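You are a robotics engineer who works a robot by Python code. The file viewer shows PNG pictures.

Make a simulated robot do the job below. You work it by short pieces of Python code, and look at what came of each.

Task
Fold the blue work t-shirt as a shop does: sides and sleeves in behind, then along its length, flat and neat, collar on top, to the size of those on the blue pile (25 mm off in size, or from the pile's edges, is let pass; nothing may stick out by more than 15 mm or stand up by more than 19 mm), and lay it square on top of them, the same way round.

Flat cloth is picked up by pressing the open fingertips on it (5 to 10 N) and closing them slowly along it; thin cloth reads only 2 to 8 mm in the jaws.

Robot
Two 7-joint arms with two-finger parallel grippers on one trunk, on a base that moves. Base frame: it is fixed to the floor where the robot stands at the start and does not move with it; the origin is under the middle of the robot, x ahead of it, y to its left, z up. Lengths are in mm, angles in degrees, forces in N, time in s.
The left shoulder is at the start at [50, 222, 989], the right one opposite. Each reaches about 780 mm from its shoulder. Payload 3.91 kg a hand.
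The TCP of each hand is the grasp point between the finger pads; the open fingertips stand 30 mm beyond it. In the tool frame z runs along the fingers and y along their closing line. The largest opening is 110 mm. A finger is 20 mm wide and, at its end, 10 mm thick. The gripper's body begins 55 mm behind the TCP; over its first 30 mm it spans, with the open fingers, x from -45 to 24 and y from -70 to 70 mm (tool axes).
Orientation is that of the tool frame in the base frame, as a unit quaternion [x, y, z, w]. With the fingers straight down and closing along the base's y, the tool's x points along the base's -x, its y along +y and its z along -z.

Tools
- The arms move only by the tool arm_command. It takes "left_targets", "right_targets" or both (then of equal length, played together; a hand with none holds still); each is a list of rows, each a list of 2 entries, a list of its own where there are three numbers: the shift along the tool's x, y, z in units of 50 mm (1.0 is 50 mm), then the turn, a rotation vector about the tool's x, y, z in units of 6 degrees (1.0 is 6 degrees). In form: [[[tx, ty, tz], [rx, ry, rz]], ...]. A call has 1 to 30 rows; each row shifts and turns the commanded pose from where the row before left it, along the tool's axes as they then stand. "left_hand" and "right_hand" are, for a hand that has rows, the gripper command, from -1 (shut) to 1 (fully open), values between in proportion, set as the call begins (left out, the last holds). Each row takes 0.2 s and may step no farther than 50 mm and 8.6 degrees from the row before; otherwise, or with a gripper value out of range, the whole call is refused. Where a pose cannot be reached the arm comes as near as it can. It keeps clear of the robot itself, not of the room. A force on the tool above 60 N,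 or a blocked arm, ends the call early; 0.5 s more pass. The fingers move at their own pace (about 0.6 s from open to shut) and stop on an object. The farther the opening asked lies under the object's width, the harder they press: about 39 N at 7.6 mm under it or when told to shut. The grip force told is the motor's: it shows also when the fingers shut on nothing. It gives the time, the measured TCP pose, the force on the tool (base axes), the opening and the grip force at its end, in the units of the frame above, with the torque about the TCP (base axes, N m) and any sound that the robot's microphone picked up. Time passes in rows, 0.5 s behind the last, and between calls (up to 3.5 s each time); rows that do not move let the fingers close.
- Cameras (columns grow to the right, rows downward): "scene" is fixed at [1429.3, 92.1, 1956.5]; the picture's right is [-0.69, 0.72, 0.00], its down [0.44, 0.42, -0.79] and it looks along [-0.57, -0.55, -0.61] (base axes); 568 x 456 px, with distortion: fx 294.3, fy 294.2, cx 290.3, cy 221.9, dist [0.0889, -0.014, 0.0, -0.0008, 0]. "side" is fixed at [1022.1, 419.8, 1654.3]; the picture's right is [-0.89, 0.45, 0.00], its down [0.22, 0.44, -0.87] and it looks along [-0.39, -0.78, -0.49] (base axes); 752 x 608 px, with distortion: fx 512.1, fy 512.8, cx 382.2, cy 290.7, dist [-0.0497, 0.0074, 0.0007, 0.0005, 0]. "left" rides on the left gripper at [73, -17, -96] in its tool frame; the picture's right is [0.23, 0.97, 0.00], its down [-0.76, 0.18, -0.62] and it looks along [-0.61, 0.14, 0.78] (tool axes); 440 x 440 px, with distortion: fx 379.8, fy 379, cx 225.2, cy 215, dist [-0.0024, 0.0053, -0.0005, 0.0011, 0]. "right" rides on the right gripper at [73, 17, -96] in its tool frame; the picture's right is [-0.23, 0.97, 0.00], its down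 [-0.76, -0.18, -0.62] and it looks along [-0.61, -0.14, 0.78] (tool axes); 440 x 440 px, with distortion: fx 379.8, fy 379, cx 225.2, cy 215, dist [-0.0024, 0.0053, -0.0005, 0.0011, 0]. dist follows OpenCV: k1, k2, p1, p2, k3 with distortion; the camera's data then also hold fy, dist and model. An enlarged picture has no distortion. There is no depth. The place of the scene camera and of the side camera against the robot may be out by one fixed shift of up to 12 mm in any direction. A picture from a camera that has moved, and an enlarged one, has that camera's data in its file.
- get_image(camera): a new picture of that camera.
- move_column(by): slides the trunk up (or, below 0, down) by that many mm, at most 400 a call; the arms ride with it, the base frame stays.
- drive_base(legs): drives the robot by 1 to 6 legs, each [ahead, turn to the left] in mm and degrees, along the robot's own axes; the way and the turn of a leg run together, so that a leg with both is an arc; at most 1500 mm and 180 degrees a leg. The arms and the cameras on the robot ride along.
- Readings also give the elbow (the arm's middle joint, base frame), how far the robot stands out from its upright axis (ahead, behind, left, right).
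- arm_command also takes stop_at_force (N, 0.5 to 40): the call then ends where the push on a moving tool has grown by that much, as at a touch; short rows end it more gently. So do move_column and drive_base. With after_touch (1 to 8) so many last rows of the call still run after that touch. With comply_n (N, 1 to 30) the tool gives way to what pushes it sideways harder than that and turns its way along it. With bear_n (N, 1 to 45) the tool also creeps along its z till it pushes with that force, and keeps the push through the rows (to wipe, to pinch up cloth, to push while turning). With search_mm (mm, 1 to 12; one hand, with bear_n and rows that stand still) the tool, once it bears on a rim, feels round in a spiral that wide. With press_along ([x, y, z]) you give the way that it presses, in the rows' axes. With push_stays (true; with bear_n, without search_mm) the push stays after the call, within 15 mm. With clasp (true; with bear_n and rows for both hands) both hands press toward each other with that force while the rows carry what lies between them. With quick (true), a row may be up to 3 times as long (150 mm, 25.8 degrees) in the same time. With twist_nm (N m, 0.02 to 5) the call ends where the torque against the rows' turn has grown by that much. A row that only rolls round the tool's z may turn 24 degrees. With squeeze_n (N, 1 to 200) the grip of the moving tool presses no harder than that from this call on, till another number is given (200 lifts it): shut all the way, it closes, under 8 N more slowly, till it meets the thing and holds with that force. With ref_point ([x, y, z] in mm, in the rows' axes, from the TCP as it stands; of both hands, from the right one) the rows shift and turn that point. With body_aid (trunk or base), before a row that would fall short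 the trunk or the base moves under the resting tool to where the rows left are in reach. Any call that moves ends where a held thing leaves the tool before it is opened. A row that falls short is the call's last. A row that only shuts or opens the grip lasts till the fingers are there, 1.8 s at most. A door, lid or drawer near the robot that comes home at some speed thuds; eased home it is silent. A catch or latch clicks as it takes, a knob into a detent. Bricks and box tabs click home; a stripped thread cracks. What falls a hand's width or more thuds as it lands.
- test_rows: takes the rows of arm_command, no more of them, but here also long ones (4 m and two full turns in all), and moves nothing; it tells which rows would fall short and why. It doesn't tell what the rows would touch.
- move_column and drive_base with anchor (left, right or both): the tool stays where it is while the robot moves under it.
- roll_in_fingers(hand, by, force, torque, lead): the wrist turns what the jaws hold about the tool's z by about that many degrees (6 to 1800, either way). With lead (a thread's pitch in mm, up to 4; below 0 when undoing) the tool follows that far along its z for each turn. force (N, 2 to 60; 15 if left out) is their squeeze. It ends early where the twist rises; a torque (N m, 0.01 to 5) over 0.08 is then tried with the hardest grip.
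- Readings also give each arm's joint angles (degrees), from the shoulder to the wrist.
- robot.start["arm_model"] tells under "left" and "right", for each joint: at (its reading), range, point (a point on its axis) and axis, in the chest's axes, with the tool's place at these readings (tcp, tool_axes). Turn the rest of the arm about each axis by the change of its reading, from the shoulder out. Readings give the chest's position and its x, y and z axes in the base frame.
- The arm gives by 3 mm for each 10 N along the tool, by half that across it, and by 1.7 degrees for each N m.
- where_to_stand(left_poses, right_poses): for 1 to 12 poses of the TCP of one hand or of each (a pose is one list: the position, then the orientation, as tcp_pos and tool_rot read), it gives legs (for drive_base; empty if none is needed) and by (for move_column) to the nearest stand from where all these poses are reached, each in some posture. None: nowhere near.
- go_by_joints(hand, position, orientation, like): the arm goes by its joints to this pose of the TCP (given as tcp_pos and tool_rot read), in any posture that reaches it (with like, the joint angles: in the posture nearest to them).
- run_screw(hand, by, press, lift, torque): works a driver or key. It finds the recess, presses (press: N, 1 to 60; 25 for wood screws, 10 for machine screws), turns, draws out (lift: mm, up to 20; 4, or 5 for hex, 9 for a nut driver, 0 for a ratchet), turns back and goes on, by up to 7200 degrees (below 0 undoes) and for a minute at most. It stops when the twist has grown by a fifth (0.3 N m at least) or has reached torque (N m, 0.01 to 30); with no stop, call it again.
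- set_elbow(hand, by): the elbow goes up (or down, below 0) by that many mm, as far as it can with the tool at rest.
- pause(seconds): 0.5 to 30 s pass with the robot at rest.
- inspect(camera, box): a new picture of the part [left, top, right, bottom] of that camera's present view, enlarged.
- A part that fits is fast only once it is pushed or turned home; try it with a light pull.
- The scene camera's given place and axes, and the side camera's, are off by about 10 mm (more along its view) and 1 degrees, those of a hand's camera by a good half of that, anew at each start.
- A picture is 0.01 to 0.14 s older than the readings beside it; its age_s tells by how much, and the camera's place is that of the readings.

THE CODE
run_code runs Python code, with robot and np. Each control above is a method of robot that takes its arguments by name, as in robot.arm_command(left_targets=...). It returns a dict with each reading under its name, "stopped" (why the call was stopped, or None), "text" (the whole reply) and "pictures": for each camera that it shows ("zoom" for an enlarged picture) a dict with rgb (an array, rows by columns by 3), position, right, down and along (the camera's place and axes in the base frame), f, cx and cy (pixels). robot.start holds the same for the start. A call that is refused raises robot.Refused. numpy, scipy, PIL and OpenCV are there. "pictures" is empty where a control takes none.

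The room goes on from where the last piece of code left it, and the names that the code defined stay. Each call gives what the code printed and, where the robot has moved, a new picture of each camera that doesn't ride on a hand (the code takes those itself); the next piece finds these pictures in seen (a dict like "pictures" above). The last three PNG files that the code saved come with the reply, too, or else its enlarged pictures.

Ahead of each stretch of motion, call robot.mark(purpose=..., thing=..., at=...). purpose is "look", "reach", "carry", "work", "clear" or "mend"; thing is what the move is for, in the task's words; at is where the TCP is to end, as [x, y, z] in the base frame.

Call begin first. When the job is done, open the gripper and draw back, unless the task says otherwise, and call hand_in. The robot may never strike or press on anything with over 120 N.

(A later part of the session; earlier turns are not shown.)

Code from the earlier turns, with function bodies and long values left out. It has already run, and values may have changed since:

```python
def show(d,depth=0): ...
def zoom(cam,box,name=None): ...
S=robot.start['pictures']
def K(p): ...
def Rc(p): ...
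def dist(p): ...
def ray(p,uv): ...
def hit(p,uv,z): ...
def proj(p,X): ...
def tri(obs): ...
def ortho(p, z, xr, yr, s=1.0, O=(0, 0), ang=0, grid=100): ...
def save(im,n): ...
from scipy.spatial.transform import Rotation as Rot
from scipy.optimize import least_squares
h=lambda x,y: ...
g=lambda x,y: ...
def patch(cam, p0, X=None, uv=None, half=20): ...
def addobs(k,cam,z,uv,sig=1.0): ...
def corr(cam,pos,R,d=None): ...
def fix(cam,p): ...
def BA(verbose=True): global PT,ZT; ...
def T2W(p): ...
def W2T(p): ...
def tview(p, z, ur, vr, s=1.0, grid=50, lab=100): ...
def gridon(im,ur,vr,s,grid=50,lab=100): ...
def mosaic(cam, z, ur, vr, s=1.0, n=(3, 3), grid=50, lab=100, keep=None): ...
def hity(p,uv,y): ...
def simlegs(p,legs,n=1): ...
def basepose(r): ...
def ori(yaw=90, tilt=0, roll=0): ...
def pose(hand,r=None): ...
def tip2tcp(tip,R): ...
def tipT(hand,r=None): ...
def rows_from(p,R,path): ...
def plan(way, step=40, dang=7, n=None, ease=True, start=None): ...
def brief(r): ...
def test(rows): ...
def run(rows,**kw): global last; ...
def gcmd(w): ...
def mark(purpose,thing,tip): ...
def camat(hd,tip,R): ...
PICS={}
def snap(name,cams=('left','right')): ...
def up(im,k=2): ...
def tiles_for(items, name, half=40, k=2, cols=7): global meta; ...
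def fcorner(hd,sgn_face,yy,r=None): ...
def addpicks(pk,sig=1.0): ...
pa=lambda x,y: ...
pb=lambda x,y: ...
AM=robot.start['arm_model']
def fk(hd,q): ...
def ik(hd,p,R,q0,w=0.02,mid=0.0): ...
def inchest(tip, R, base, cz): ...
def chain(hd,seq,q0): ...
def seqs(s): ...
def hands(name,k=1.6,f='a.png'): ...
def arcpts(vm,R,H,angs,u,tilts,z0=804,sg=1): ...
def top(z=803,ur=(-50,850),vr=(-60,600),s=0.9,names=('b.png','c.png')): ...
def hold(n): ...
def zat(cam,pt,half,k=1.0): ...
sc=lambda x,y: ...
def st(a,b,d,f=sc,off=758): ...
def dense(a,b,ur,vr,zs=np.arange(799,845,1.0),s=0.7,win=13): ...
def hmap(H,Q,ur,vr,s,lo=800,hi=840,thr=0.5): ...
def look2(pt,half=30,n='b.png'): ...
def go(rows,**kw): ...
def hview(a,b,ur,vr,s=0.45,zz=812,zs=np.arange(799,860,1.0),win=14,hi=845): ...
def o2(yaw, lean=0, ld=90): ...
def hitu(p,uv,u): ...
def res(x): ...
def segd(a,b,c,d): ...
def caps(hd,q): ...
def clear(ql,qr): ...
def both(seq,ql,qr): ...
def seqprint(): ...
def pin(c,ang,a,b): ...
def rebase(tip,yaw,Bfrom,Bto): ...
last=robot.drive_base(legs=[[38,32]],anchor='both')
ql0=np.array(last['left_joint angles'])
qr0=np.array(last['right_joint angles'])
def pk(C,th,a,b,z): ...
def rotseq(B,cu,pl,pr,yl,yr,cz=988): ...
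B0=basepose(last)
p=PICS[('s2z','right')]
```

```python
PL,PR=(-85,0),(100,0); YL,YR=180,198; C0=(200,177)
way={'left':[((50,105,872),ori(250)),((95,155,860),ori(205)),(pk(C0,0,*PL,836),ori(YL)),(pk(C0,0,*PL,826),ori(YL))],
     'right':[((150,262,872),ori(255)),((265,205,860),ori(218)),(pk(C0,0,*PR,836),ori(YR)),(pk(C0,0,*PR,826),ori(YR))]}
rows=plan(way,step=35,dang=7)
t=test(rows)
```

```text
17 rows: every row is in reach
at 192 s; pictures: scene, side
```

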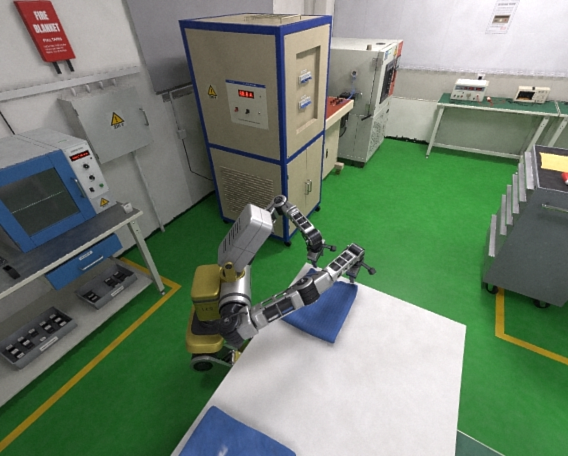

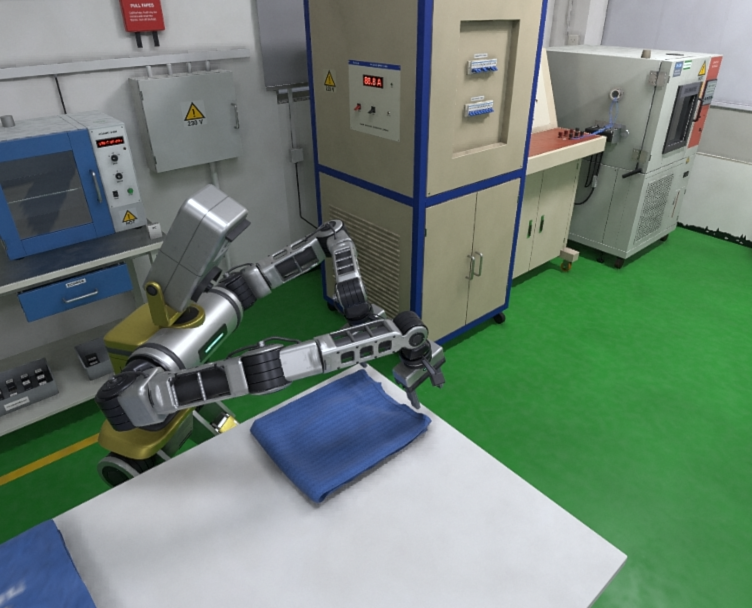

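```python
mark('reach','blue work t-shirt',pk(C0,0,*PL,816))
run(rows,left_hand=gcmd(100),right_hand=gcmd(100))
snap('t1')
run({'left':hold(8),'right':hold(8)},bear_n=10)
snap('t2'); hands('t2')
top(z=815,ur=(-60,600),vr=(-60,420),s=0.8)
```

```text
t 196.2 stopped None base [ 431.2 -177.9  125.3] chest z 988.6
left tip [115.  176.7 826.1] z-axis [ 0. -0. -1.] y-axis [ 0. -1.  0.] F [ 1.9 -0.8  1.4] w 100.3 gf 0.1 q [101.1, 21.1, -94.6, 86.4, -79.5, 90.1, -60.0] elb [ -12.  -83. 1042.]
right tip [299.8 177.  826.1] z-axis [ 0.   -0.01 -1.  ] y-axis [ 0.31 -0.95  0.01] F [ 1.  -0.  -0.1] w 99.8 gf 0.0 q [141.2, 18.2, -136.7, 116.0, -47.9, 54.3, 169.8] elb [ 541.  197. 1203.]
["left joints allow a turn about the tool's z of: [110.0, -250.0]", "right joints allow a turn about the tool's z of: [10.0, -360.0]", 'stops so far: 2']
t 198.2 stopped None base [ 431.2 -177.9  125.3] chest z 988.7
left tip [115.3 176.6 810. ] z-axis [ 0. -0. -1.] y-axis [ 0.01 -1.    0.  ] F [ 0.5 -2.2  4.2] w 100.3 gf 0.1 q [99.5, 21.2, -95.5, 86.9, -80.9, 88.5, -59.6] elb [ -12.  -82. 1034.]
right tip [299.4 177.4 807.9] z-axis [-0. -0. -1.] y-axis [ 0.31 -0.95 -0.  ] F [ 1.5 -0.3 10.7] w 99.5 gf 0.2 q [139.4, 16.8, -138.2, 116.6, -50.1, 50.9, 171.2] elb [ 532.  200. 1198.]
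["left joints allow a turn about the tool's z of: [110.0, -250.0]", "right joints allow a turn about the tool's z of: [10.0, -360.0]", 'stops so far: 2']
at 198 s; pictures: scene, side, a.png, b.png, c.png
```

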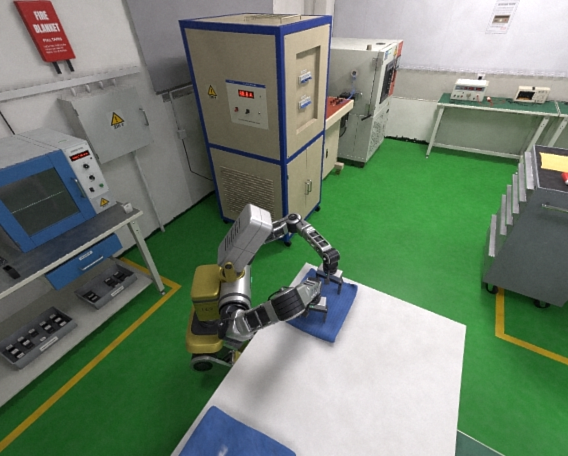

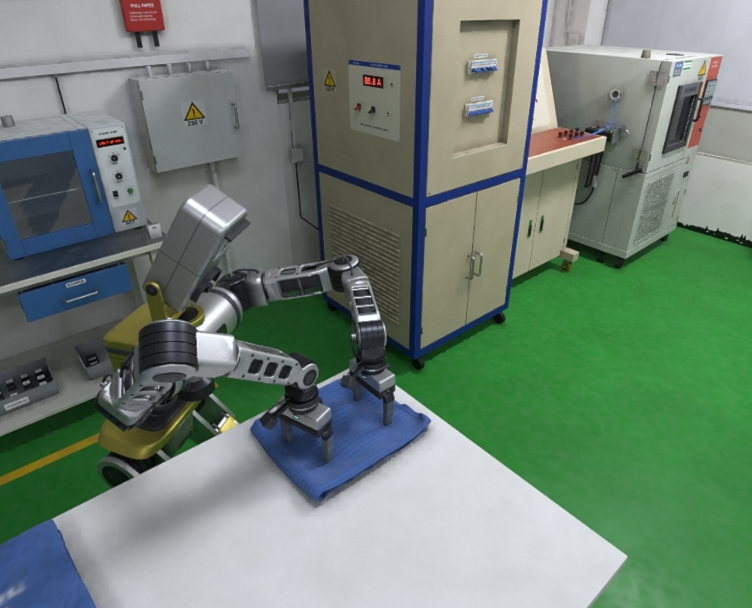

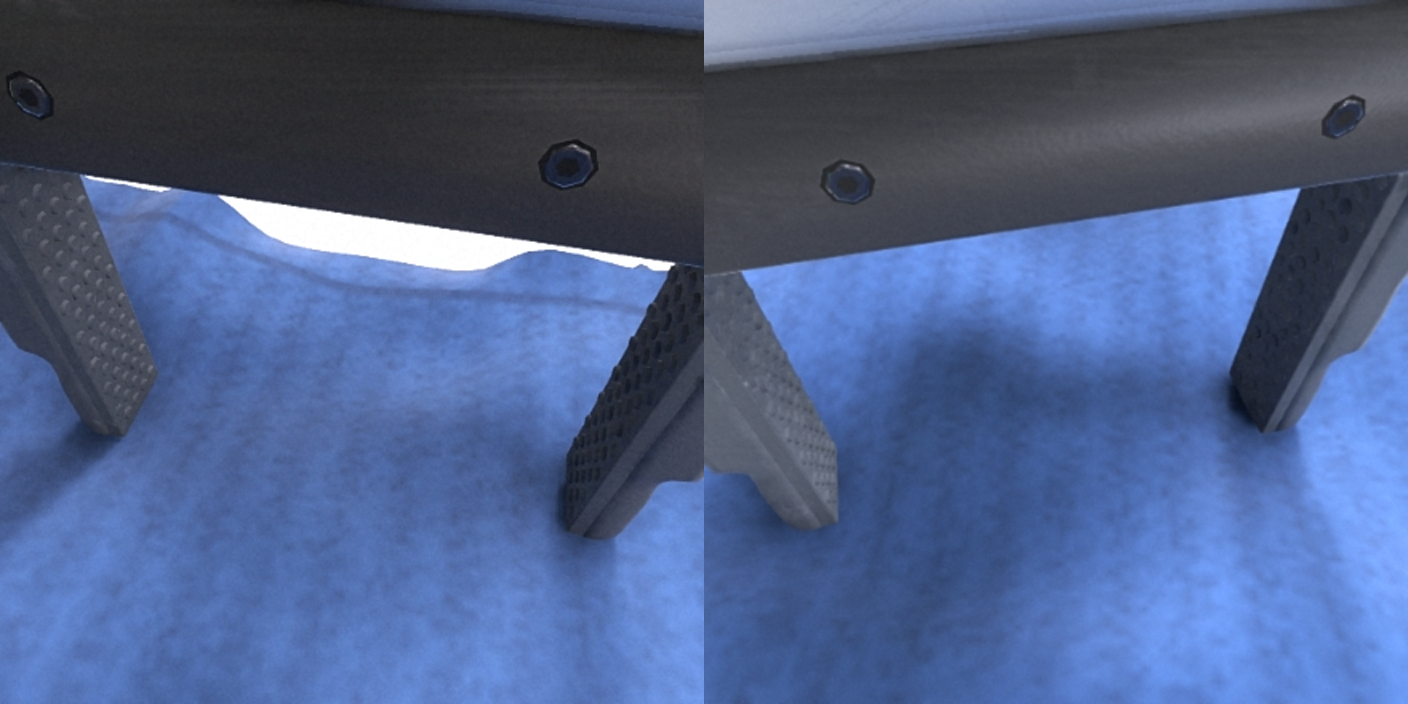

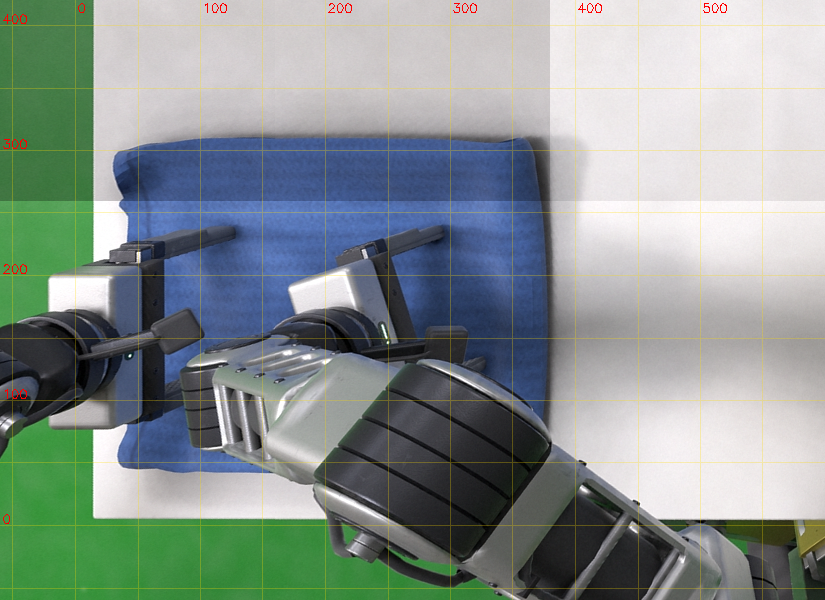

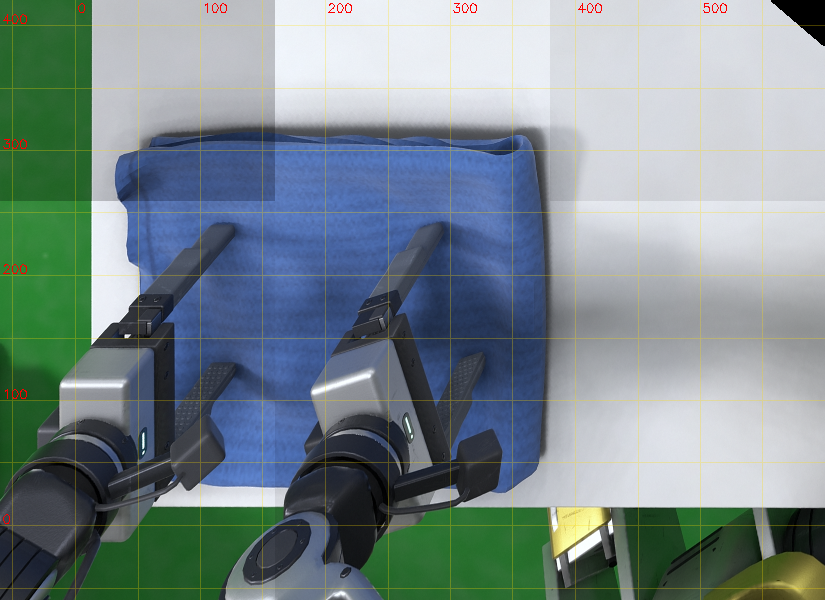

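```python
zl,zr=tipT('left')[2],tipT('right')[2]
def rotway(path): return {'left':[(pk(C,th,*PL,zl),ori(YL+th)) for C,th in path],'right':[(pk(C,th,*PR,zr),ori(YR+th)) for C,th in path]}
path=[((218,188),6),((240,200),16),((262,210),28),((280,215),40)]
rows=plan(rotway(path),step=14,dang=3.5)
rows={h:hold(3)+r for h,r in rows.items()}
mark('work','blue work t-shirt',pk(*path[-1],*PL,zl))
go(rows,bear_n=10)
snap('t3'); hands('t3')
top(z=812,ur=(-20,600),vr=(-60,480),s=0.8)
```

```text
17 rows: every row is in reach
t 202.1 stopped None base [ 431.2 -177.9  125.3] chest z 988.7
left tip [213.2 160.7 807.5] z-axis [-0.    0.01 -1.  ] y-axis [ 0.64 -0.77 -0.01] F [-4.   0.2 10.1] w 100.3 gf 0.1 q [101.3, 12.8, -95.8, 95.7, -79.7, 85.6, -3.4] elb [  17.  -51. 1045.]
right tip [355.3 277.4 807.8] z-axis [-0.  0. -1.] y-axis [ 0.85 -0.53 -0.  ] F [-0.4 -4.3 11.4] w 99.5 gf 0.1 q [134.9, 36.0, -140.6, 110.6, -60.7, 62.1, 118.5] elb [ 614.  243. 1153.]
["left joints allow a turn about the tool's z of: [170.0, -180.0]", "right joints allow a turn about the tool's z of: [50.0, -290.0]", 'stops so far: 2']
at 203 s; pictures: scene, side, a.png, b.png, c.png
```

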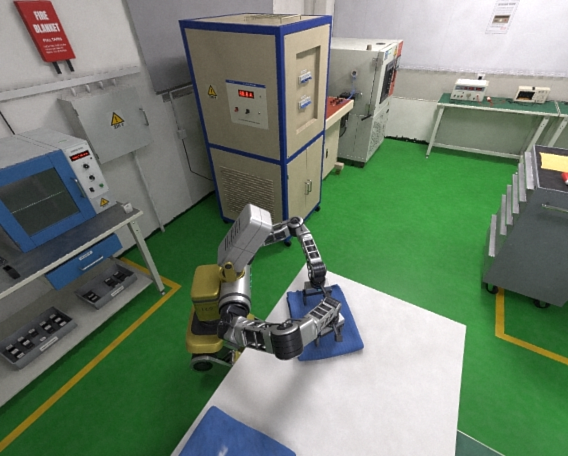

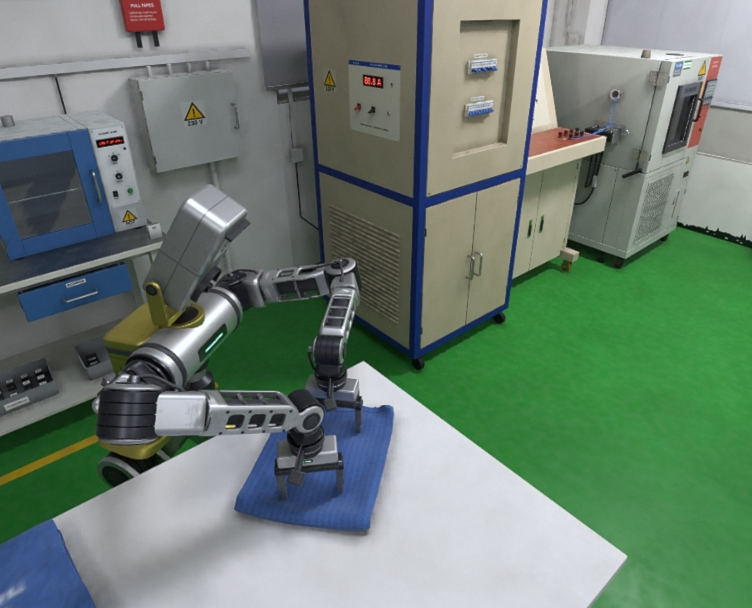

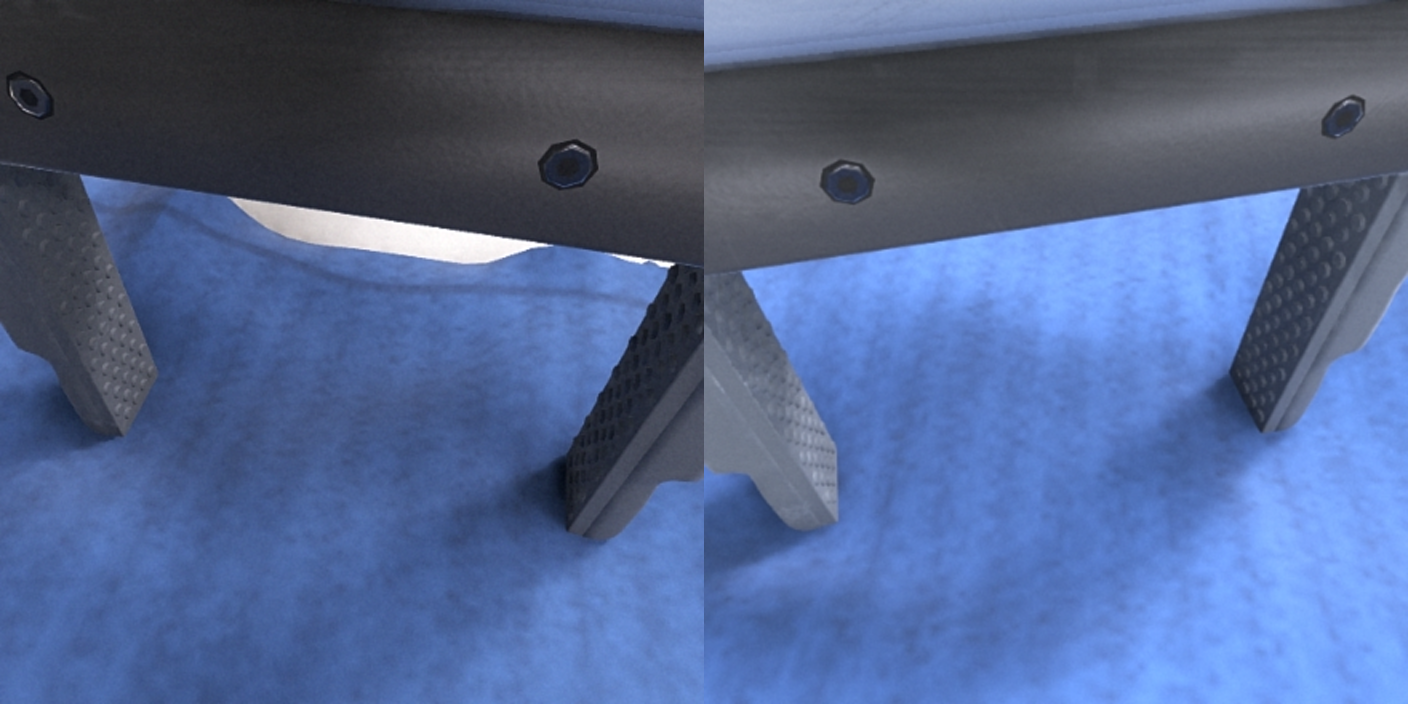

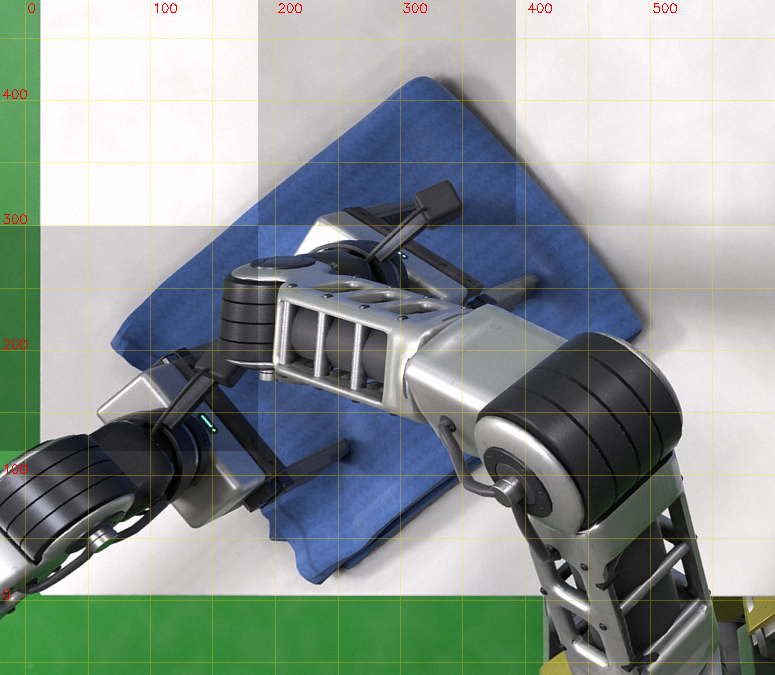

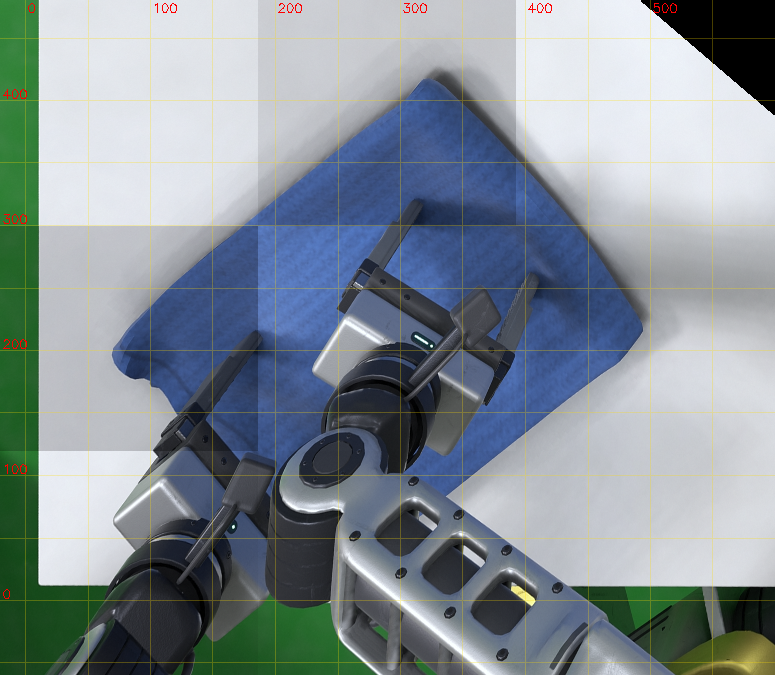

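```python
zl,zr=tipT('left')[2],tipT('right')[2]
path=[((300,214),53),((316,205),67),((326,188),80),((330,165),88),((330,140),90),((330,118),90)]
rows=plan(rotway(path),step=15,dang=3.8)
mark('work','blue work t-shirt',pk(*path[-1],*PL,zl))
go(rows,bear_n=10)
snap('t4'); hands('t4')
top(z=812,ur=(100,600),vr=(-120,380),s=0.6)
```

```text
19 rows: every row is in reach
t 206.7 stopped None base [ 431.2 -177.9  125.3] chest z 988.6
left tip [331.8  34.7 807.9] z-axis [ 0.    0.01 -1.  ] y-axis [ 1. -0.  0.] F [1.6 6.8 8.7] w 100.3 gf 0.1 q [108.2, 4.7, -93.9, 122.5, -76.0, 78.4, 80.6] elb [  55.  -31. 1081.]
right tip [331.  220.4 808. ] z-axis [-0. -0. -1.] y-axis [ 0.95  0.32 -0.  ] F [ 1.   1.8 10.4] w 99.8 gf 0.1 q [129.8, 34.2, -129.3, 116.4, -65.1, 64.9, 82.0] elb [ 595.  251. 1142.]
["left joints allow a turn about the tool's z of: [250.0, -130.0]", "right joints allow a turn about the tool's z of: [100.0, -260.0]", 'stops so far: 2']
at 207 s; pictures: scene, side, a.png, b.png, c.png
```

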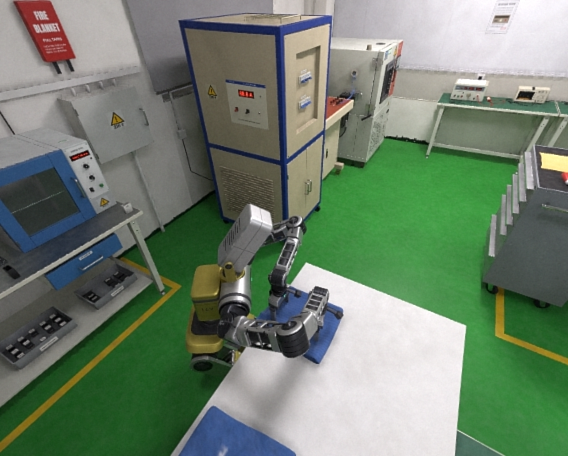

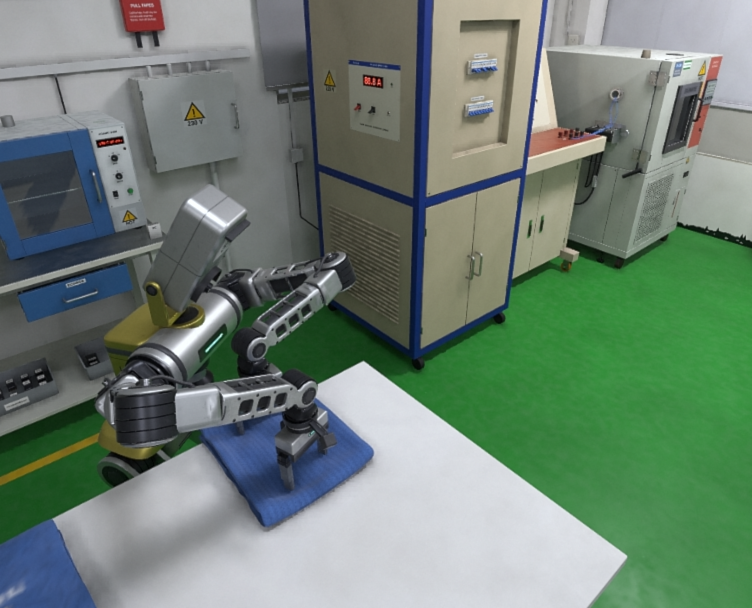

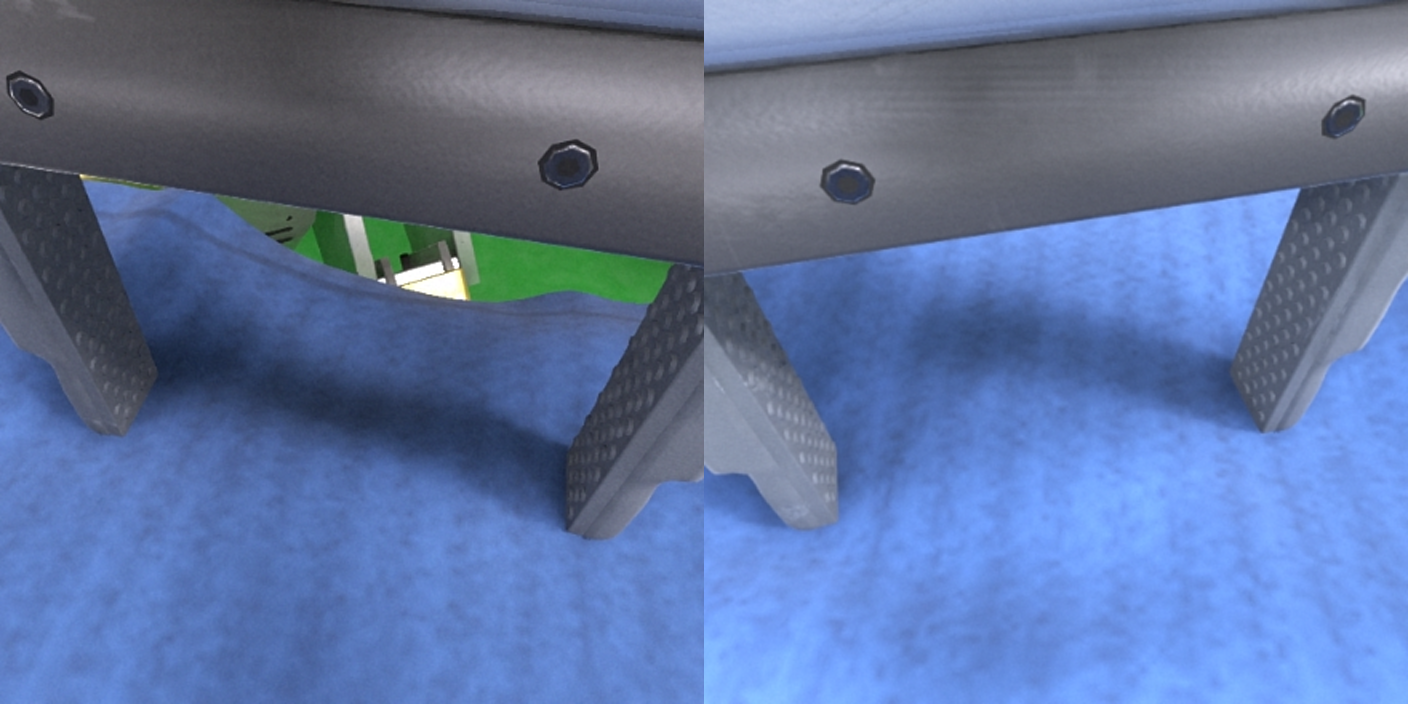

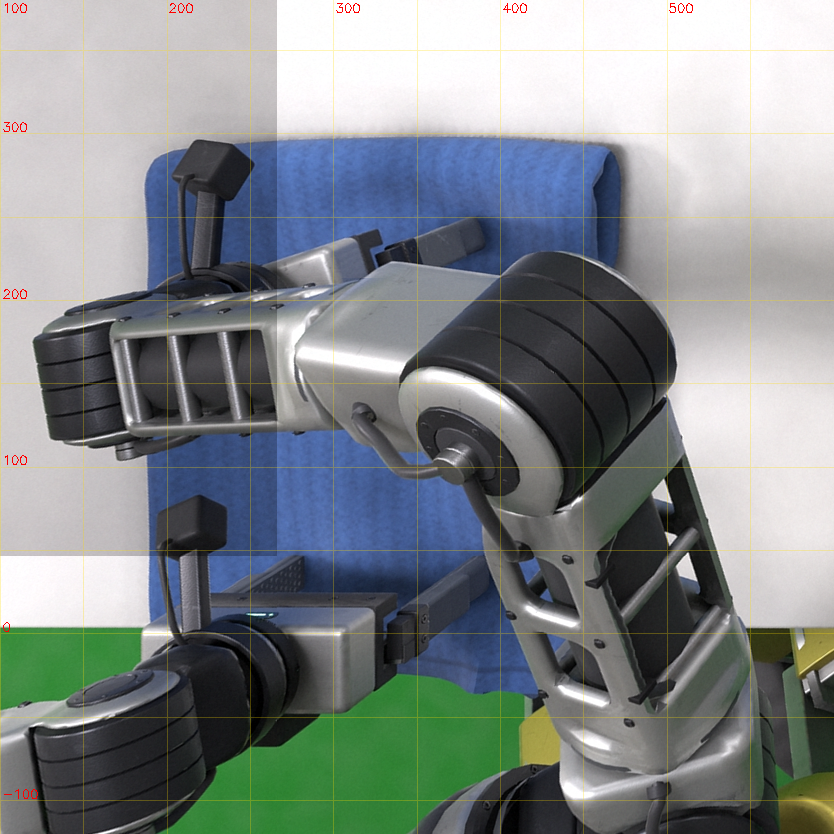

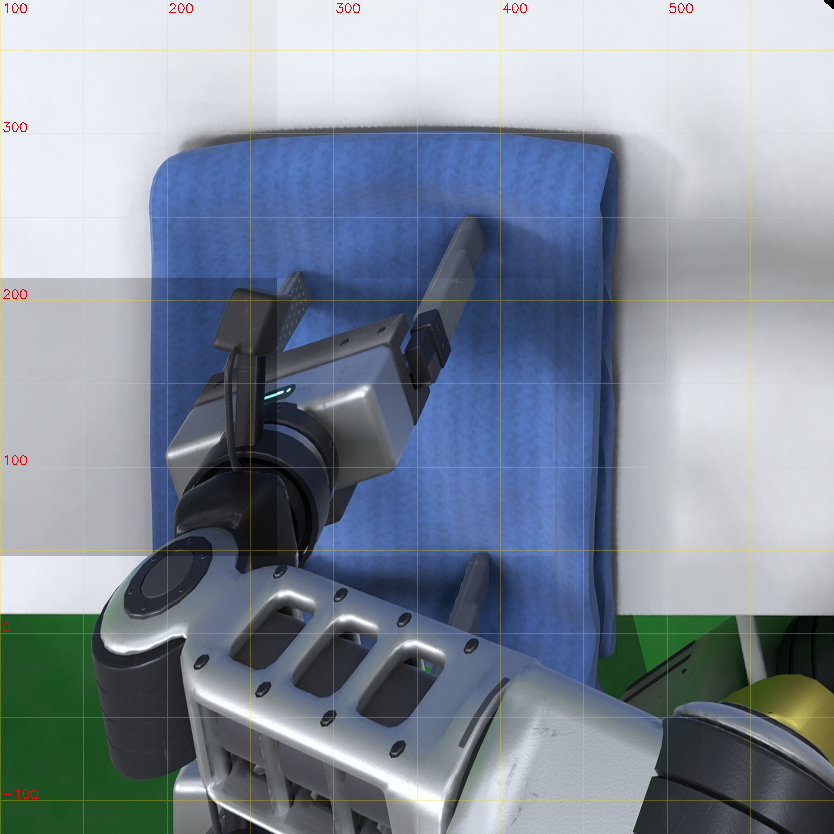

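```python
a,b=look2((455,-5,805),half=16,n='a.png')
save(tview(fix('side',b),803,(400,520),(-70,50),0.15,grid=10,lab=20),'b.png')
```

```text
at 207 s; pictures: a.png, b.png
```

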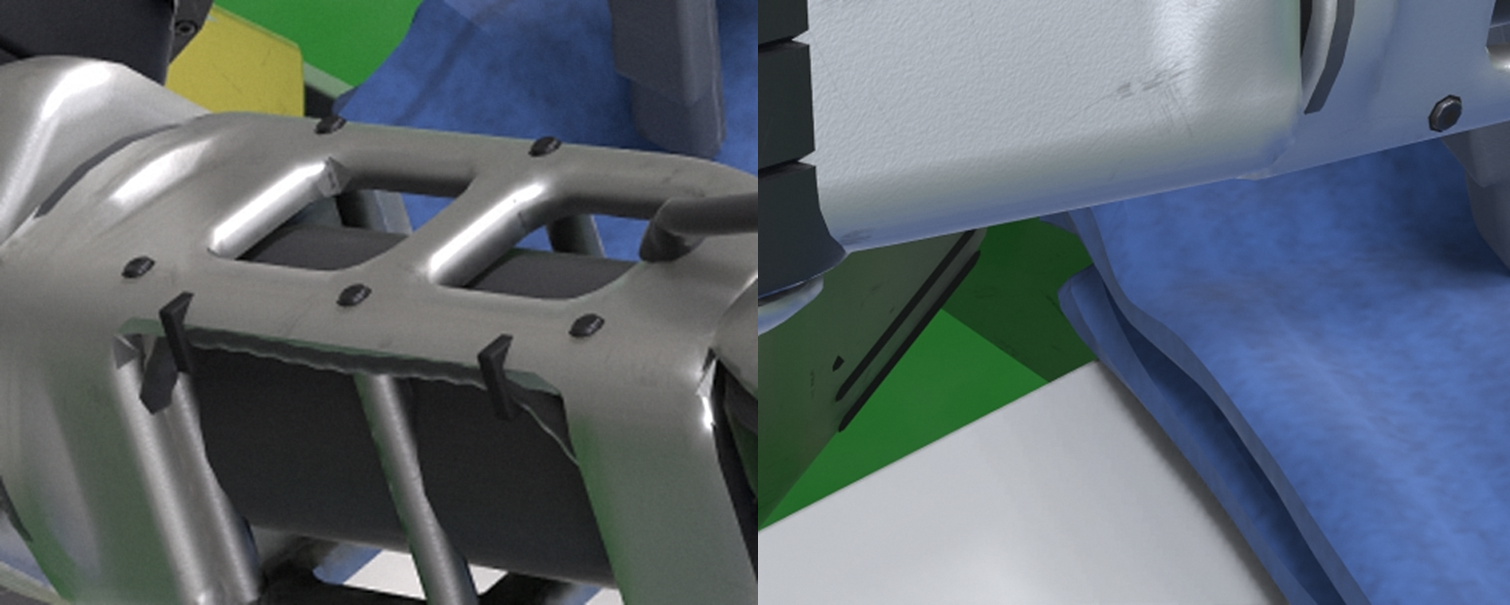

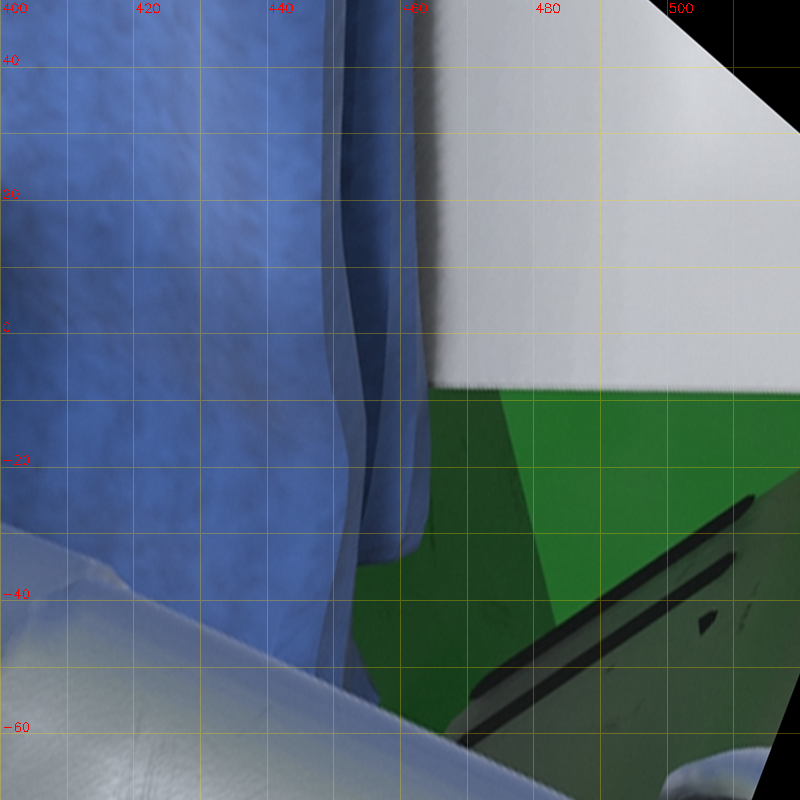

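```python
def pair(cu,v,z,lean,hdg=90,hw=111):
    c,s=np.cos(np.radians(hdg)),np.sin(np.radians(hdg))
    return ((cu-hw*s,v+hw*c,z),o2(hdg-90,lean,hdg)),((cu+hw*s,v-hw*c,z),o2(hdg+90,lean,hdg))
PH=94.0; P0=np.array([908,39.])
def onpile(d,z,lean,side=0,hw=111):
    c,s=np.cos(np.radians(PH)),np.sin(np.radians(PH))
    return pair(P0[0]+d*c+side*s,P0[1]+d*s-side*c,z,lean,PH,hw)
def fullseq(Bc,cz0,cz1,Bp,cz2,bt=-35):
    s=[('pre',*pair(331,-70,805,90),Bc,cz0),('clamp',*pair(331,-4,805,90),Bc,cz0),('l1',*pair(331,10,900,80),Bc,cz0),('l2',*pair(331,30,1020,65),Bc,(cz0+cz1)/2),('l3',*pair(331,30,1160,50),Bc,cz1)]
    Bq=(Bp[0]+20,Bp[1]-330,Bp[2])
    s+=[('carry',*onpile(-30,1160,50),(Bp[0]+20,Bp[1]-330,Bp[2]),cz1)]
    return s
Bc=(360,-490,90)
for cz0 in (988,900,850):
    print(cz0)
    both(fullseq(Bc,cz0,1100,(915,-120,94),1100),[11,20,-63,114,-56,-70,-16],[11,20,-63,114,-56,-70,-16])
```

```text
988
pre        [  5  39 -55 137 -57 -68 -16] 0.0 [  7  26 -59 132 -61 -70 -23] 0.0 clear (132, 93)
clamp      [ 14  36 -50 128 -48 -63 -17] 0.0 [ 15  23 -54 123 -53 -65 -23] 0.0 clear (132, 153)
l1         [ 30  29 -40 137 -15 -83 -42] 0.0 [ 27  10 -41 132 -27 -83 -53] 0.0 clear (132, 119)
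l2         [ 80  42 -63 128  31 -95 -20] 0.0 [  44   -7  -27  124  -16 -107  -71] 0.0 clear (132, 139)
l3         [117  40 -82 109  72 -89 -22] 0.0 [  63  -23   -9  104  -23 -115  -87] 31.6 clear (131, 157)
carry      [132  37 -93 118  81 -87  -8] 0.0 [  54  -23  -10  121  -28 -115  -95] 59.5 clear (129, 135)
900
pre        [-14  -7 -25 144 -35 -43 -76] 20.0 [ 13  16 -53 143 -50 -77 -45] 0.0 clear (120, 61)
clamp      [  3   5 -23 137 -29 -54 -66] 0.0 [ 19  15 -45 132 -41 -71 -44] 0.0 clear (132, 110)
l1         [ 34   1 -21 137 -14 -94 -75] 0.0 [ 39  -2 -34 132 -23 -96 -67] 0.0 clear (132, 109)
l2         [  50   -8  -13  125  -12 -112  -84] 0.0 [  52  -10  -24  121  -15 -112  -74] 0.0 clear (132, 143)
l3         [  64  -23    1  108  -26 -115  -99] 31.9 [  63  -23   -9  104  -23 -115  -87] 31.6 clear (119, 157)
carry      [  54  -23  -12  120  -27 -115  -92] 59.4 [  54  -23  -10  121  -28 -115  -95] 59.5 clear (115, 135)
850
pre        [ -2 -13 -27 144 -36 -55 -83] 37.3 [ 20   8 -51 144 -45 -84 -56] 7.5 clear (99, 45)
clamp      [ 13   4 -24 141 -24 -67 -70] 0.0 [ 24   8 -42 135 -35 -77 -54] 0.0 clear (132, 98)
l1         [  46   -3  -19  135  -13 -102  -79] 0.0 [  48   -6  -30  129  -20 -103  -71] 0.0 clear (132, 117)
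l2         [  55  -11  -11  123  -13 -115  -86] 0.0 [  57  -12  -22  118  -15 -115  -75] 0.0 clear (132, 147)
l3         [  64  -23    1  108  -26 -115  -99] 31.9 [  63  -23   -9  104  -23 -115  -87] 31.6 clear (119, 157)
carry      [  54  -23  -12  120  -27 -115  -92] 59.4 [  54  -23  -10  121  -28 -115  -95] 59.5 clear (115, 135)
at 207 s; pictures: none, as the robot has not moved
```

```python
def fullseq(Bc,cz,bt=-35,ahead=400,cl=25):
    s=[('pre',*pair(331,-70,805,90),Bc,cz),('clamp',*pair(331,-4,805,90),Bc,cz)]
    vend=Bc[1]+ahead
    for f in (0.2,0.4,0.6,0.8,1.0): s.append((f'l{f}',*pair(331,-4+(vend+4)*f,805+355*f,90+(cl-90)*f),Bc,cz))
    c,sn=np.cos(np.radians(PH)),np.sin(np.radians(PH))
    st=lambda d:(P0[0]+d*c,P0[1]+d*sn,PH)
    B1=st(-35-ahead)
    s+=[('carry',*onpile(-35,1160,cl),B1,cz),('t',*onpile(20,1110,cl),B1,cz),('h200',*onpile(120,1040,cl-5),B1,cz),('h160',*onpile(160,1000,cl-10),B1,cz)]
    for d in(-350,-250,-155): s.append((f'step{d}',*onpile(160,1000,cl-10),st(d),cz))
    B2=st(-155)
    s+=[('h100',*onpile(230,935,0),B2,cz),('h50',*onpile(268,885,bt*.6),B2,cz),('end',*onpile(287,852,bt),B2,cz),('off',*onpile(335,856,bt),B2,cz)]
    return s
for cz,Bc in ((1060,(345,-440,90)),(1110,(345,-420,90))):
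    print(cz,Bc)
    both(fullseq(Bc,cz,ahead=430),[11,40,-63,114,-56,-70,-16],[11,40,-63,114,-56,-70,-16])
```

```text
1060 (345, -440, 90)
pre        [ -1  40 -66 129 -76 -72  -1] 0.0 [  0  33 -68 126 -76 -72  -5] 0.0 clear (132, 90)
clamp      [  7  36 -61 122 -66 -65  -2] 0.0 [  7  30 -61 120 -67 -66  -6] 0.0 clear (132, 137)
l0.2       [ 12  32 -51 140 -35 -78 -32] 0.0 [ 11  24 -52 137 -39 -78 -37] 0.0 clear (132, 100)
l0.4       [ 15  -7 -27 144 -25 -99 -80] 7.9 [  16   -6  -34  143  -29 -101  -75] 0.0 clear (127, 68)
l0.6       [  31  -23  -18  138  -32 -115  -97] 28.5 [  31  -23  -23  136  -33 -115  -92] 27.8 clear (109, 85)
l0.8       [  45  -23  -10  123  -29 -115  -96] 91.8 [  45  -23  -15  122  -28 -115  -91] 91.7 clear (114, 130)
l1.0       [ 164  -23  147   72 -138  -90 -111] 86.9 [ 159  -23  147   59 -138  -96 -103] 100.6 clear (143, 38)
carry      [ 161  -23  147   66 -138  -93 -108] 94.1 [ 161  -23  147   66 -138  -93 -108] 94.1 clear (142, 45)
t          [ 150  -23  147   62 -136  -85 -106] 86.8 [ 150  -23  147   62 -136  -85 -106] 86.8 clear (142, 84)
h200       [ 131  -23  147   46 -138  -78  -96] 38.5 [ 131  -23  147   46 -138  -78  -96] 38.5 clear (142, 144)
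h160       [ 124  -23  147   41 -140  -76  -92] 8.6 [ 124  -23  147   41 -140  -76  -92] 8.5 clear (137, 163)
step-350   [ 134  -23  147   60 -135  -81 -105] 81.3 [ 134  -23  147   60 -135  -81 -105] 81.3 clear (142, 135)
step-250   [ 154  -23  147   99 -130  -74 -132] 126.4 [ 154  -23  147   99 -130  -74 -132] 126.4 clear (142, 71)
step-155   [ 170  -23  147  130 -128  -64 -152] 137.6 [ 170  -23  147  130 -128  -64 -152] 137.6 clear (142, 18)
h100       [ 142  -23  147   95 -133  -78 -128] 124.1 [ 142  -23  147   95 -133  -78 -128] 124.1 clear (142, 113)
h50        [ 115  -23  147   55 -140  -99 -100] 70.9 [ 115  -23  147   55 -140  -99 -100] 70.8 clear (142, 165)
end        [ 105  -23  147   44 -141 -107  -94] 25.0 [ 105  -23  147   44 -141 -107  -94] 25.0 clear (142, 165)
off        [  98  -21  134   29 -131 -113  -90] 0.0 [  98  -21  134   28 -131 -113  -90] 0.0 clear (132, 169)
1110 (345, -420, 90)
pre        [ -3  39 -70 119 -83 -73   9] 0.0 [ -2  33 -71 117 -83 -74   5] 0.0 clear (132, 113)
clamp      [  4  36 -64 114 -75 -66   8] 0.0 [  4  30 -65 112 -76 -67   5] 0.0 clear (132, 150)
l0.2       [  8  37 -58 135 -44 -74 -21] 0.0 [  7  29 -58 133 -47 -75 -25] 0.0 clear (132, 104)
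l0.4       [  1  -2 -29 144 -27 -86 -75] 8.5 [  7   3 -38 143 -30 -92 -65] 0.0 clear (126, 70)
l0.6       [  23  -23  -20  142  -33 -115  -98] 8.0 [  23  -23  -26  139  -35 -115  -92] 7.1 clear (108, 73)
l0.8       [  35  -23  -14  130  -30 -115  -96] 73.2 [  35  -23  -19  128  -30 -115  -91] 72.9 clear (112, 111)
l1.0       [  60  -23    0  103  -28 -115  -97] 140.3 [  59  -23   -5  101  -23 -115  -89] 140.5 clear (120, 159)
carry      [  59  -23   -3  102  -26 -115  -93] 140.3 [  59  -23   -3  102  -26 -115  -93] 140.3 clear (120, 160)
t          [  61  -23    1   93  -25 -115  -93] 100.3 [  61  -23    1   93  -25 -115  -93] 100.3 clear (122, 161)
h200       [  72  -23   12   68  -27 -115  -92] 25.0 [  72  -23   12   68  -27 -115  -92] 24.9 clear (130, 162)
h160       [  88   12  -61   54   62 -100  -54] 0.0 [  88   11  -61   54   62 -100  -54] 0.0 clear (132, 196)
step-350   [105  31 -92  93  90 -89 -27] 0.0 [105  31 -92  93  90 -89 -27] 0.0 clear (132, 211)
step-250   [117  38 -99 117  98 -84 -11] 0.0 [117  38 -99 117  98 -84 -11] 0.0 clear (132, 180)
step-155   [125  40 -99 136 104 -82   4] 0.0 [125  40 -99 136 104 -82   4] 0.0 clear (132, 86)
h100       [ 110   36 -104  113  104  -82  -16] 0.0 [ 109   36 -104  113  104  -82  -16] 0.0 clear (132, 189)
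h50        [  99   25 -107   83  117  -90  -36] 0.0 [  99   25 -107   83  117  -90  -36] 0.0 clear (132, 207)
end        [  92   14 -113   56  127 -100  -51] 0.0 [  92   13 -113   56  127 -100  -51] 0.0 clear (132, 198)
off        [  88   -1 -116   23  127 -110  -67] 0.0 [  88   -1 -116   23  127 -110  -67] 0.0 clear (132, 185)
at 207 s; pictures: none, as the robot has not moved
```

```python
def swivel(hd,q):
    _,_,P,_=fk(hd,q); S_,E_,W_=P[1],P[3],P[5]; n=(W_-S_)/np.linalg.norm(W_-S_); dn=np.array([0,0,-1.]); dn-=n*(dn@n); dn/=np.linalg.norm(dn)
    out=np.cross(dn,n)*(-1 if hd=='left' else 1); e=E_-S_
    return np.degrees(np.arctan2(e@out,e@dn))
print(fk('left',[4,36,-64,114,-75,-66,8])[2].round(), swivel('left',[4,36,-64,114,-75,-66,8]),swivel('left',[105,31,-92,93,90,-89,-27]),swivel('right',[105,31,-92,93,90,-89,-27]))
RG=np.array(AM['left']['range'])
def ikpsi(hd,p,R,psi,q0):
    def res(q):
        t,M,_,_=fk(hd,q); return np.r_[t-p,300*Rot.from_matrix(R@M.T).as_rotvec(),2*((swivel(hd,q)-psi+180)%360-180)]
    s=least_squares(res,np.array(q0,float),max_nfev=30); return s.x,np.linalg.norm(s.fun)
def margin(q): return min((q-RG[:,0]).min(),(RG[:,1]-q).min())
```

```text
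[[  50.  158.    0.]
 [  50.  222.    0.]
 [  55.  275.  -72.]
 [  76.  383. -250.]
 [ 119.  304. -280.]
 [ 199.  127. -305.]
 [ 254.  127. -304.]] 39.573651797164395 95.23750393079496 95.24286081499419
at 207 s; pictures: none, as the robot has not moved
```

```python
def corridor(hd,poses,q0,psis=np.arange(0,151,15)):
    # poses: (name,(tip,R),B,cz)
    sol={}
    p,M=inchest(*poses[0][1],poses[0][2],poses[0][3]); ps0=swivel(hd,q0)
    for side in (psis[psis>=ps0],psis[psis<ps0][::-1]):
        q=q0
        for ps in side: q,e=ikpsi(hd,p,M,ps,q); sol[ps]=q
    print(' '*9,' '.join(f'{ps:4d}' for ps in psis))
    for nm,(tip,R),B,cz in poses:
        p,M=inchest(tip,R,B,cz); row=[]
        for ps in psis:
            q,e=ikpsi(hd,p,M,ps,sol[ps]); sol[ps]=q; row.append(margin(q) if e<1 else -99)
        b=psis[int(np.argmax(row))]
        print(f'{nm:9s}',' '.join(f'{m:4.0f}' for m in row),np.round(sol[b]).astype(int))
def lp(seq): return [(n,l,B,cz) for n,l,r,B,cz in seq]
Bc=(345,-440,90); cz=1110
seq=[(f'{v},{z},{le}',*pair(331,v,z,le),Bc,cz) for v,z,le in [(-70,805,90),(-4,805,90),(30,850,75),(70,900,58),(90,960,45),(90,1030,38),(60,1100,35),(30,1160,35),(0,1160,35)]]
corridor('left',lp(seq),[4,36,-64,114,-75,-66,8])
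seq=[(f'{v},{z},{le}',*pair(331,v,z,le),Bc,cz) for v,z,le in [(-70,805,90),(-4,805,90),(30,850,85),(70,900,80),(90,960,75),(90,1030,70),(90,1100,65),(90,1160,60),(60,1160,60)]]
corridor('left',lp(seq),[4,36,-64,114,-75,-66,8])
```

```text
0   15   30   45   60   75   90  105  120  135  150
-70,805,90   26   26   26   26   20    8   -2  -11  -16  -18  -24 [-25  22 -39 118 -95 -44   7]
-4,805,90   32   32   32   32   32   25   15    6   -0   -9  -18 [-20  11 -28 112 -91 -30   1]
30,850,75   19   19   19   19   19   19   19   19    7   -3  -11 [-11   5 -25 125 -36 -45 -56]
70,900,58   19   19   19   19   19   19   19   19   16    4   -5 [  95   38 -116  125   19  -78   17]
90,960,45    8    7    8   12   17   25   27   27   22    9   -2 [ 107   39 -108  117   52  -71   -1]
90,1030,38   -8   -9   -6   -0    8   18   29   34   27   13    1 [ 116   37 -103  110   74  -74  -14]
60,1100,35  -22  -23  -19  -11   -2    9   21   33   31   16    3 [125  37 -99 108  87 -82 -20]
30,1160,35  -31  -32  -27  -19   -9    3   15   27   24   12    3 [132  37 -95 106  95 -88 -22]
0,1160,35  -36  -38  -33  -24  -12   -0   12   25   22    9   -1 [133  39 -92 111  97 -90 -18]
             0   15   30   45   60   75   90  105  120  135  150
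-70,805,90   26   26   26   26   20    8   -2  -11  -16  -18  -24 [-25  22 -39 118 -95 -44   7]
-4,805,90   32   32   32   32   32   25   15    6   -0   -9  -18 [-20  11 -28 112 -91 -30   1]
30,850,85   24   24   24   24   24   24   22   15    5   -5  -13 [-14   7 -25 120 -55 -32 -37]
70,900,80   21   21   21   21   21   21   21   21   11    0   -9 [ -3   1 -22 123 -31 -45 -63]
90,960,75   17   17   17   17   17   17   17   17   16    4   -5 [ 10  -3 -20 127 -21 -64 -75]
90,1030,70   14   15   15   15   15   15   15   15   15    9   -1 [ 122   35 -125  129   27  -75   24]
90,1100,65   10    7    7    9   13   20   20   20   20   13    2 [ 133   37 -120  124   49  -68   11]
90,1160,60   -2   -5   -4    0    7   16   26   28   28   16    4 [ 141   36 -115  116   68  -66   -4]
60,1160,60   -7  -10  -10   -5    2   11   22   22   22   14    3 [ 143   38 -114  122   70  -70   -2]
at 207 s; pictures: none, as the robot has not moved
```

```python
c,sn=np.cos(np.radians(PH)),np.sin(np.radians(PH))
st=lambda d:(P0[0]+d*c,P0[1]+d*sn,PH)
for cz in (1110,1060):
    seq=[('start',*pair(331,90,1030,70),(345,-440,90),1110),('top',*pair(331,60,1160,62),(345,-440,90),cz)]
    seq+=[(f'{d},{z},{le}',*onpile(d,z,le),st(b),cz) for d,z,le,b in [(-35,1160,62,-520),(20,1110,58,-520),(110,1050,50,-520),(160,1000,45,-520),(160,1000,45,-350),(160,1000,35,-250),(160,1000,25,-155),(230,935,0,-155),(268,885,-21,-155),(287,852,-35,-155),(335,856,-35,-155),(287,852,-45,-155),(335,856,-45,-155)]]
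    corridor('left',lp(seq),[10,-3,-20,127,-21,-64,-75])
```

```text
0   15   30   45   60   75   90  105  120  135  150
start       14   15   15   15   15   15   15   15   15    9   -1 [ 122   35 -125  129   27  -75   24]
top         -5   -8   -8   -4    2   11   21   21   21   14    4 [ 143   39 -114  123   66  -70    1]
-35,1160,62   -7  -11  -11   -8   -2    7   17   19   19   15    4 [ 141   37 -110  125   67  -74    3]
20,1110,58    3    0    1    4   10   18   27   28   28   16    5 [ 134   33 -116  116   62  -66    1]
110,1050,50   11   15   16   20   25   32   40   44   28   14    1 [ 111   29 -103   93   61  -65  -17]
160,1000,45   12   21   27   30   34   41   47   42   27   13    0 [ 95  24 -89  75  56 -67 -32]
160,1000,45   -0   -2   -1    3   10   18   24   24   24   13    2 [ 126   33 -121  120   64  -64    6]
160,1000,35  -24  -27  -24  -17   -7    5   11   11   11   11    7 [ 146   28 -129  133   84  -57   11]
160,1000,25  -46  -51  -43  -31  -17   -3    1    1    1    1    1 [118  39 -91 143  93 -89  14]
230,935,0  -40  -37  -28  -16   -4    8   21   31   26   13    1 [ 110   36 -105  113  104  -81  -16]
268,885,-21  -35  -31  -24  -15   -5    5   15   25   25   11   -2 [ 108   21 -122   83  128  -82  -42]
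287,852,-35  -29  -26  -21  -15   -8   -1    6   12   18   11   -3 [  96   12 -122   56  134  -97  -54]
335,856,-35  -14  -13  -11   -9   -6   -3    0    3    5    7   -3 [  91   -3 -135   23  145 -108  -70]
287,852,-45  -27  -25  -22  -18  -13   -8   -4    1    4    7   -3 [  93    1 -136   37  150 -108  -65]
335,856,-45  -99  -99  -99  -99  -99  -99  -99  -99  -99  -99  -99 [  77  -10    1    8    6 -127  -77]
             0   15   30   45   60   75   90  105  120  135  150
start       14   15   15   15   15   15   15   15   15    9   -1 [ 122   35 -125  129   27  -75   24]
top         -9  -12  -11   -7    0   10   21   27   23   10   -1 [131  40 -93 117  68 -83 -12]
-35,1160,62  -10  -14  -15  -11   -4    6   16   26   25   11   -0 [129  38 -89 118  68 -87  -9]
20,1110,58   -2   -4   -3    1    7   16   26   33   31   19    6 [124  36 -96 111  64 -79 -11]
110,1050,50   10   11   12   16   22   29   38   45   30   15    3 [ 116   28 -102   89   68  -68  -23]
160,1000,45   11   20   22   26   31   37   45   44   29   14    1 [100  23 -87  72  61 -70 -36]
160,1000,45   -7   -9   -8   -3    5   15   25   26   26   15    4 [ 132   33 -117  118   73  -66   -1]
160,1000,35  -31  -34  -31  -22  -11    2   14   14   14   14    7 [ 138   37 -112  130   90  -73    1]
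160,1000,25  -50  -58  -48  -34  -20   -6    6    6    6    6   -1 [123  40 -84 138 102 -93   9]
230,935,0  -47  -42  -32  -21   -8    4   17   29   29   15    3 [ 116   36 -102  111  111  -86  -18]
268,885,-21  -41  -36  -28  -19   -9    1   11   20   26   12   -0 [ 114   22 -121   83  132  -87  -42]
287,852,-35  -35  -32  -27  -20  -12   -5    2    9   14   12   -2 [ 101   13 -121   58  137 -101  -52]
335,856,-35  -21  -20  -18  -15  -11   -8   -4   -1    2    5   -2 [  98   -1 -134   28  147 -110  -68]
287,852,-45  -34  -32  -28  -23  -18  -12   -7   -2    2    5   -2 [  99    3 -135   42  152 -110  -63]
335,856,-45  -99  -99  -99  -99  -99  -99  -99  -99  -99  -99  -99 [  82  -11    2    8    7 -132  -76]
at 207 s; pictures: none, as the robot has not moved
```

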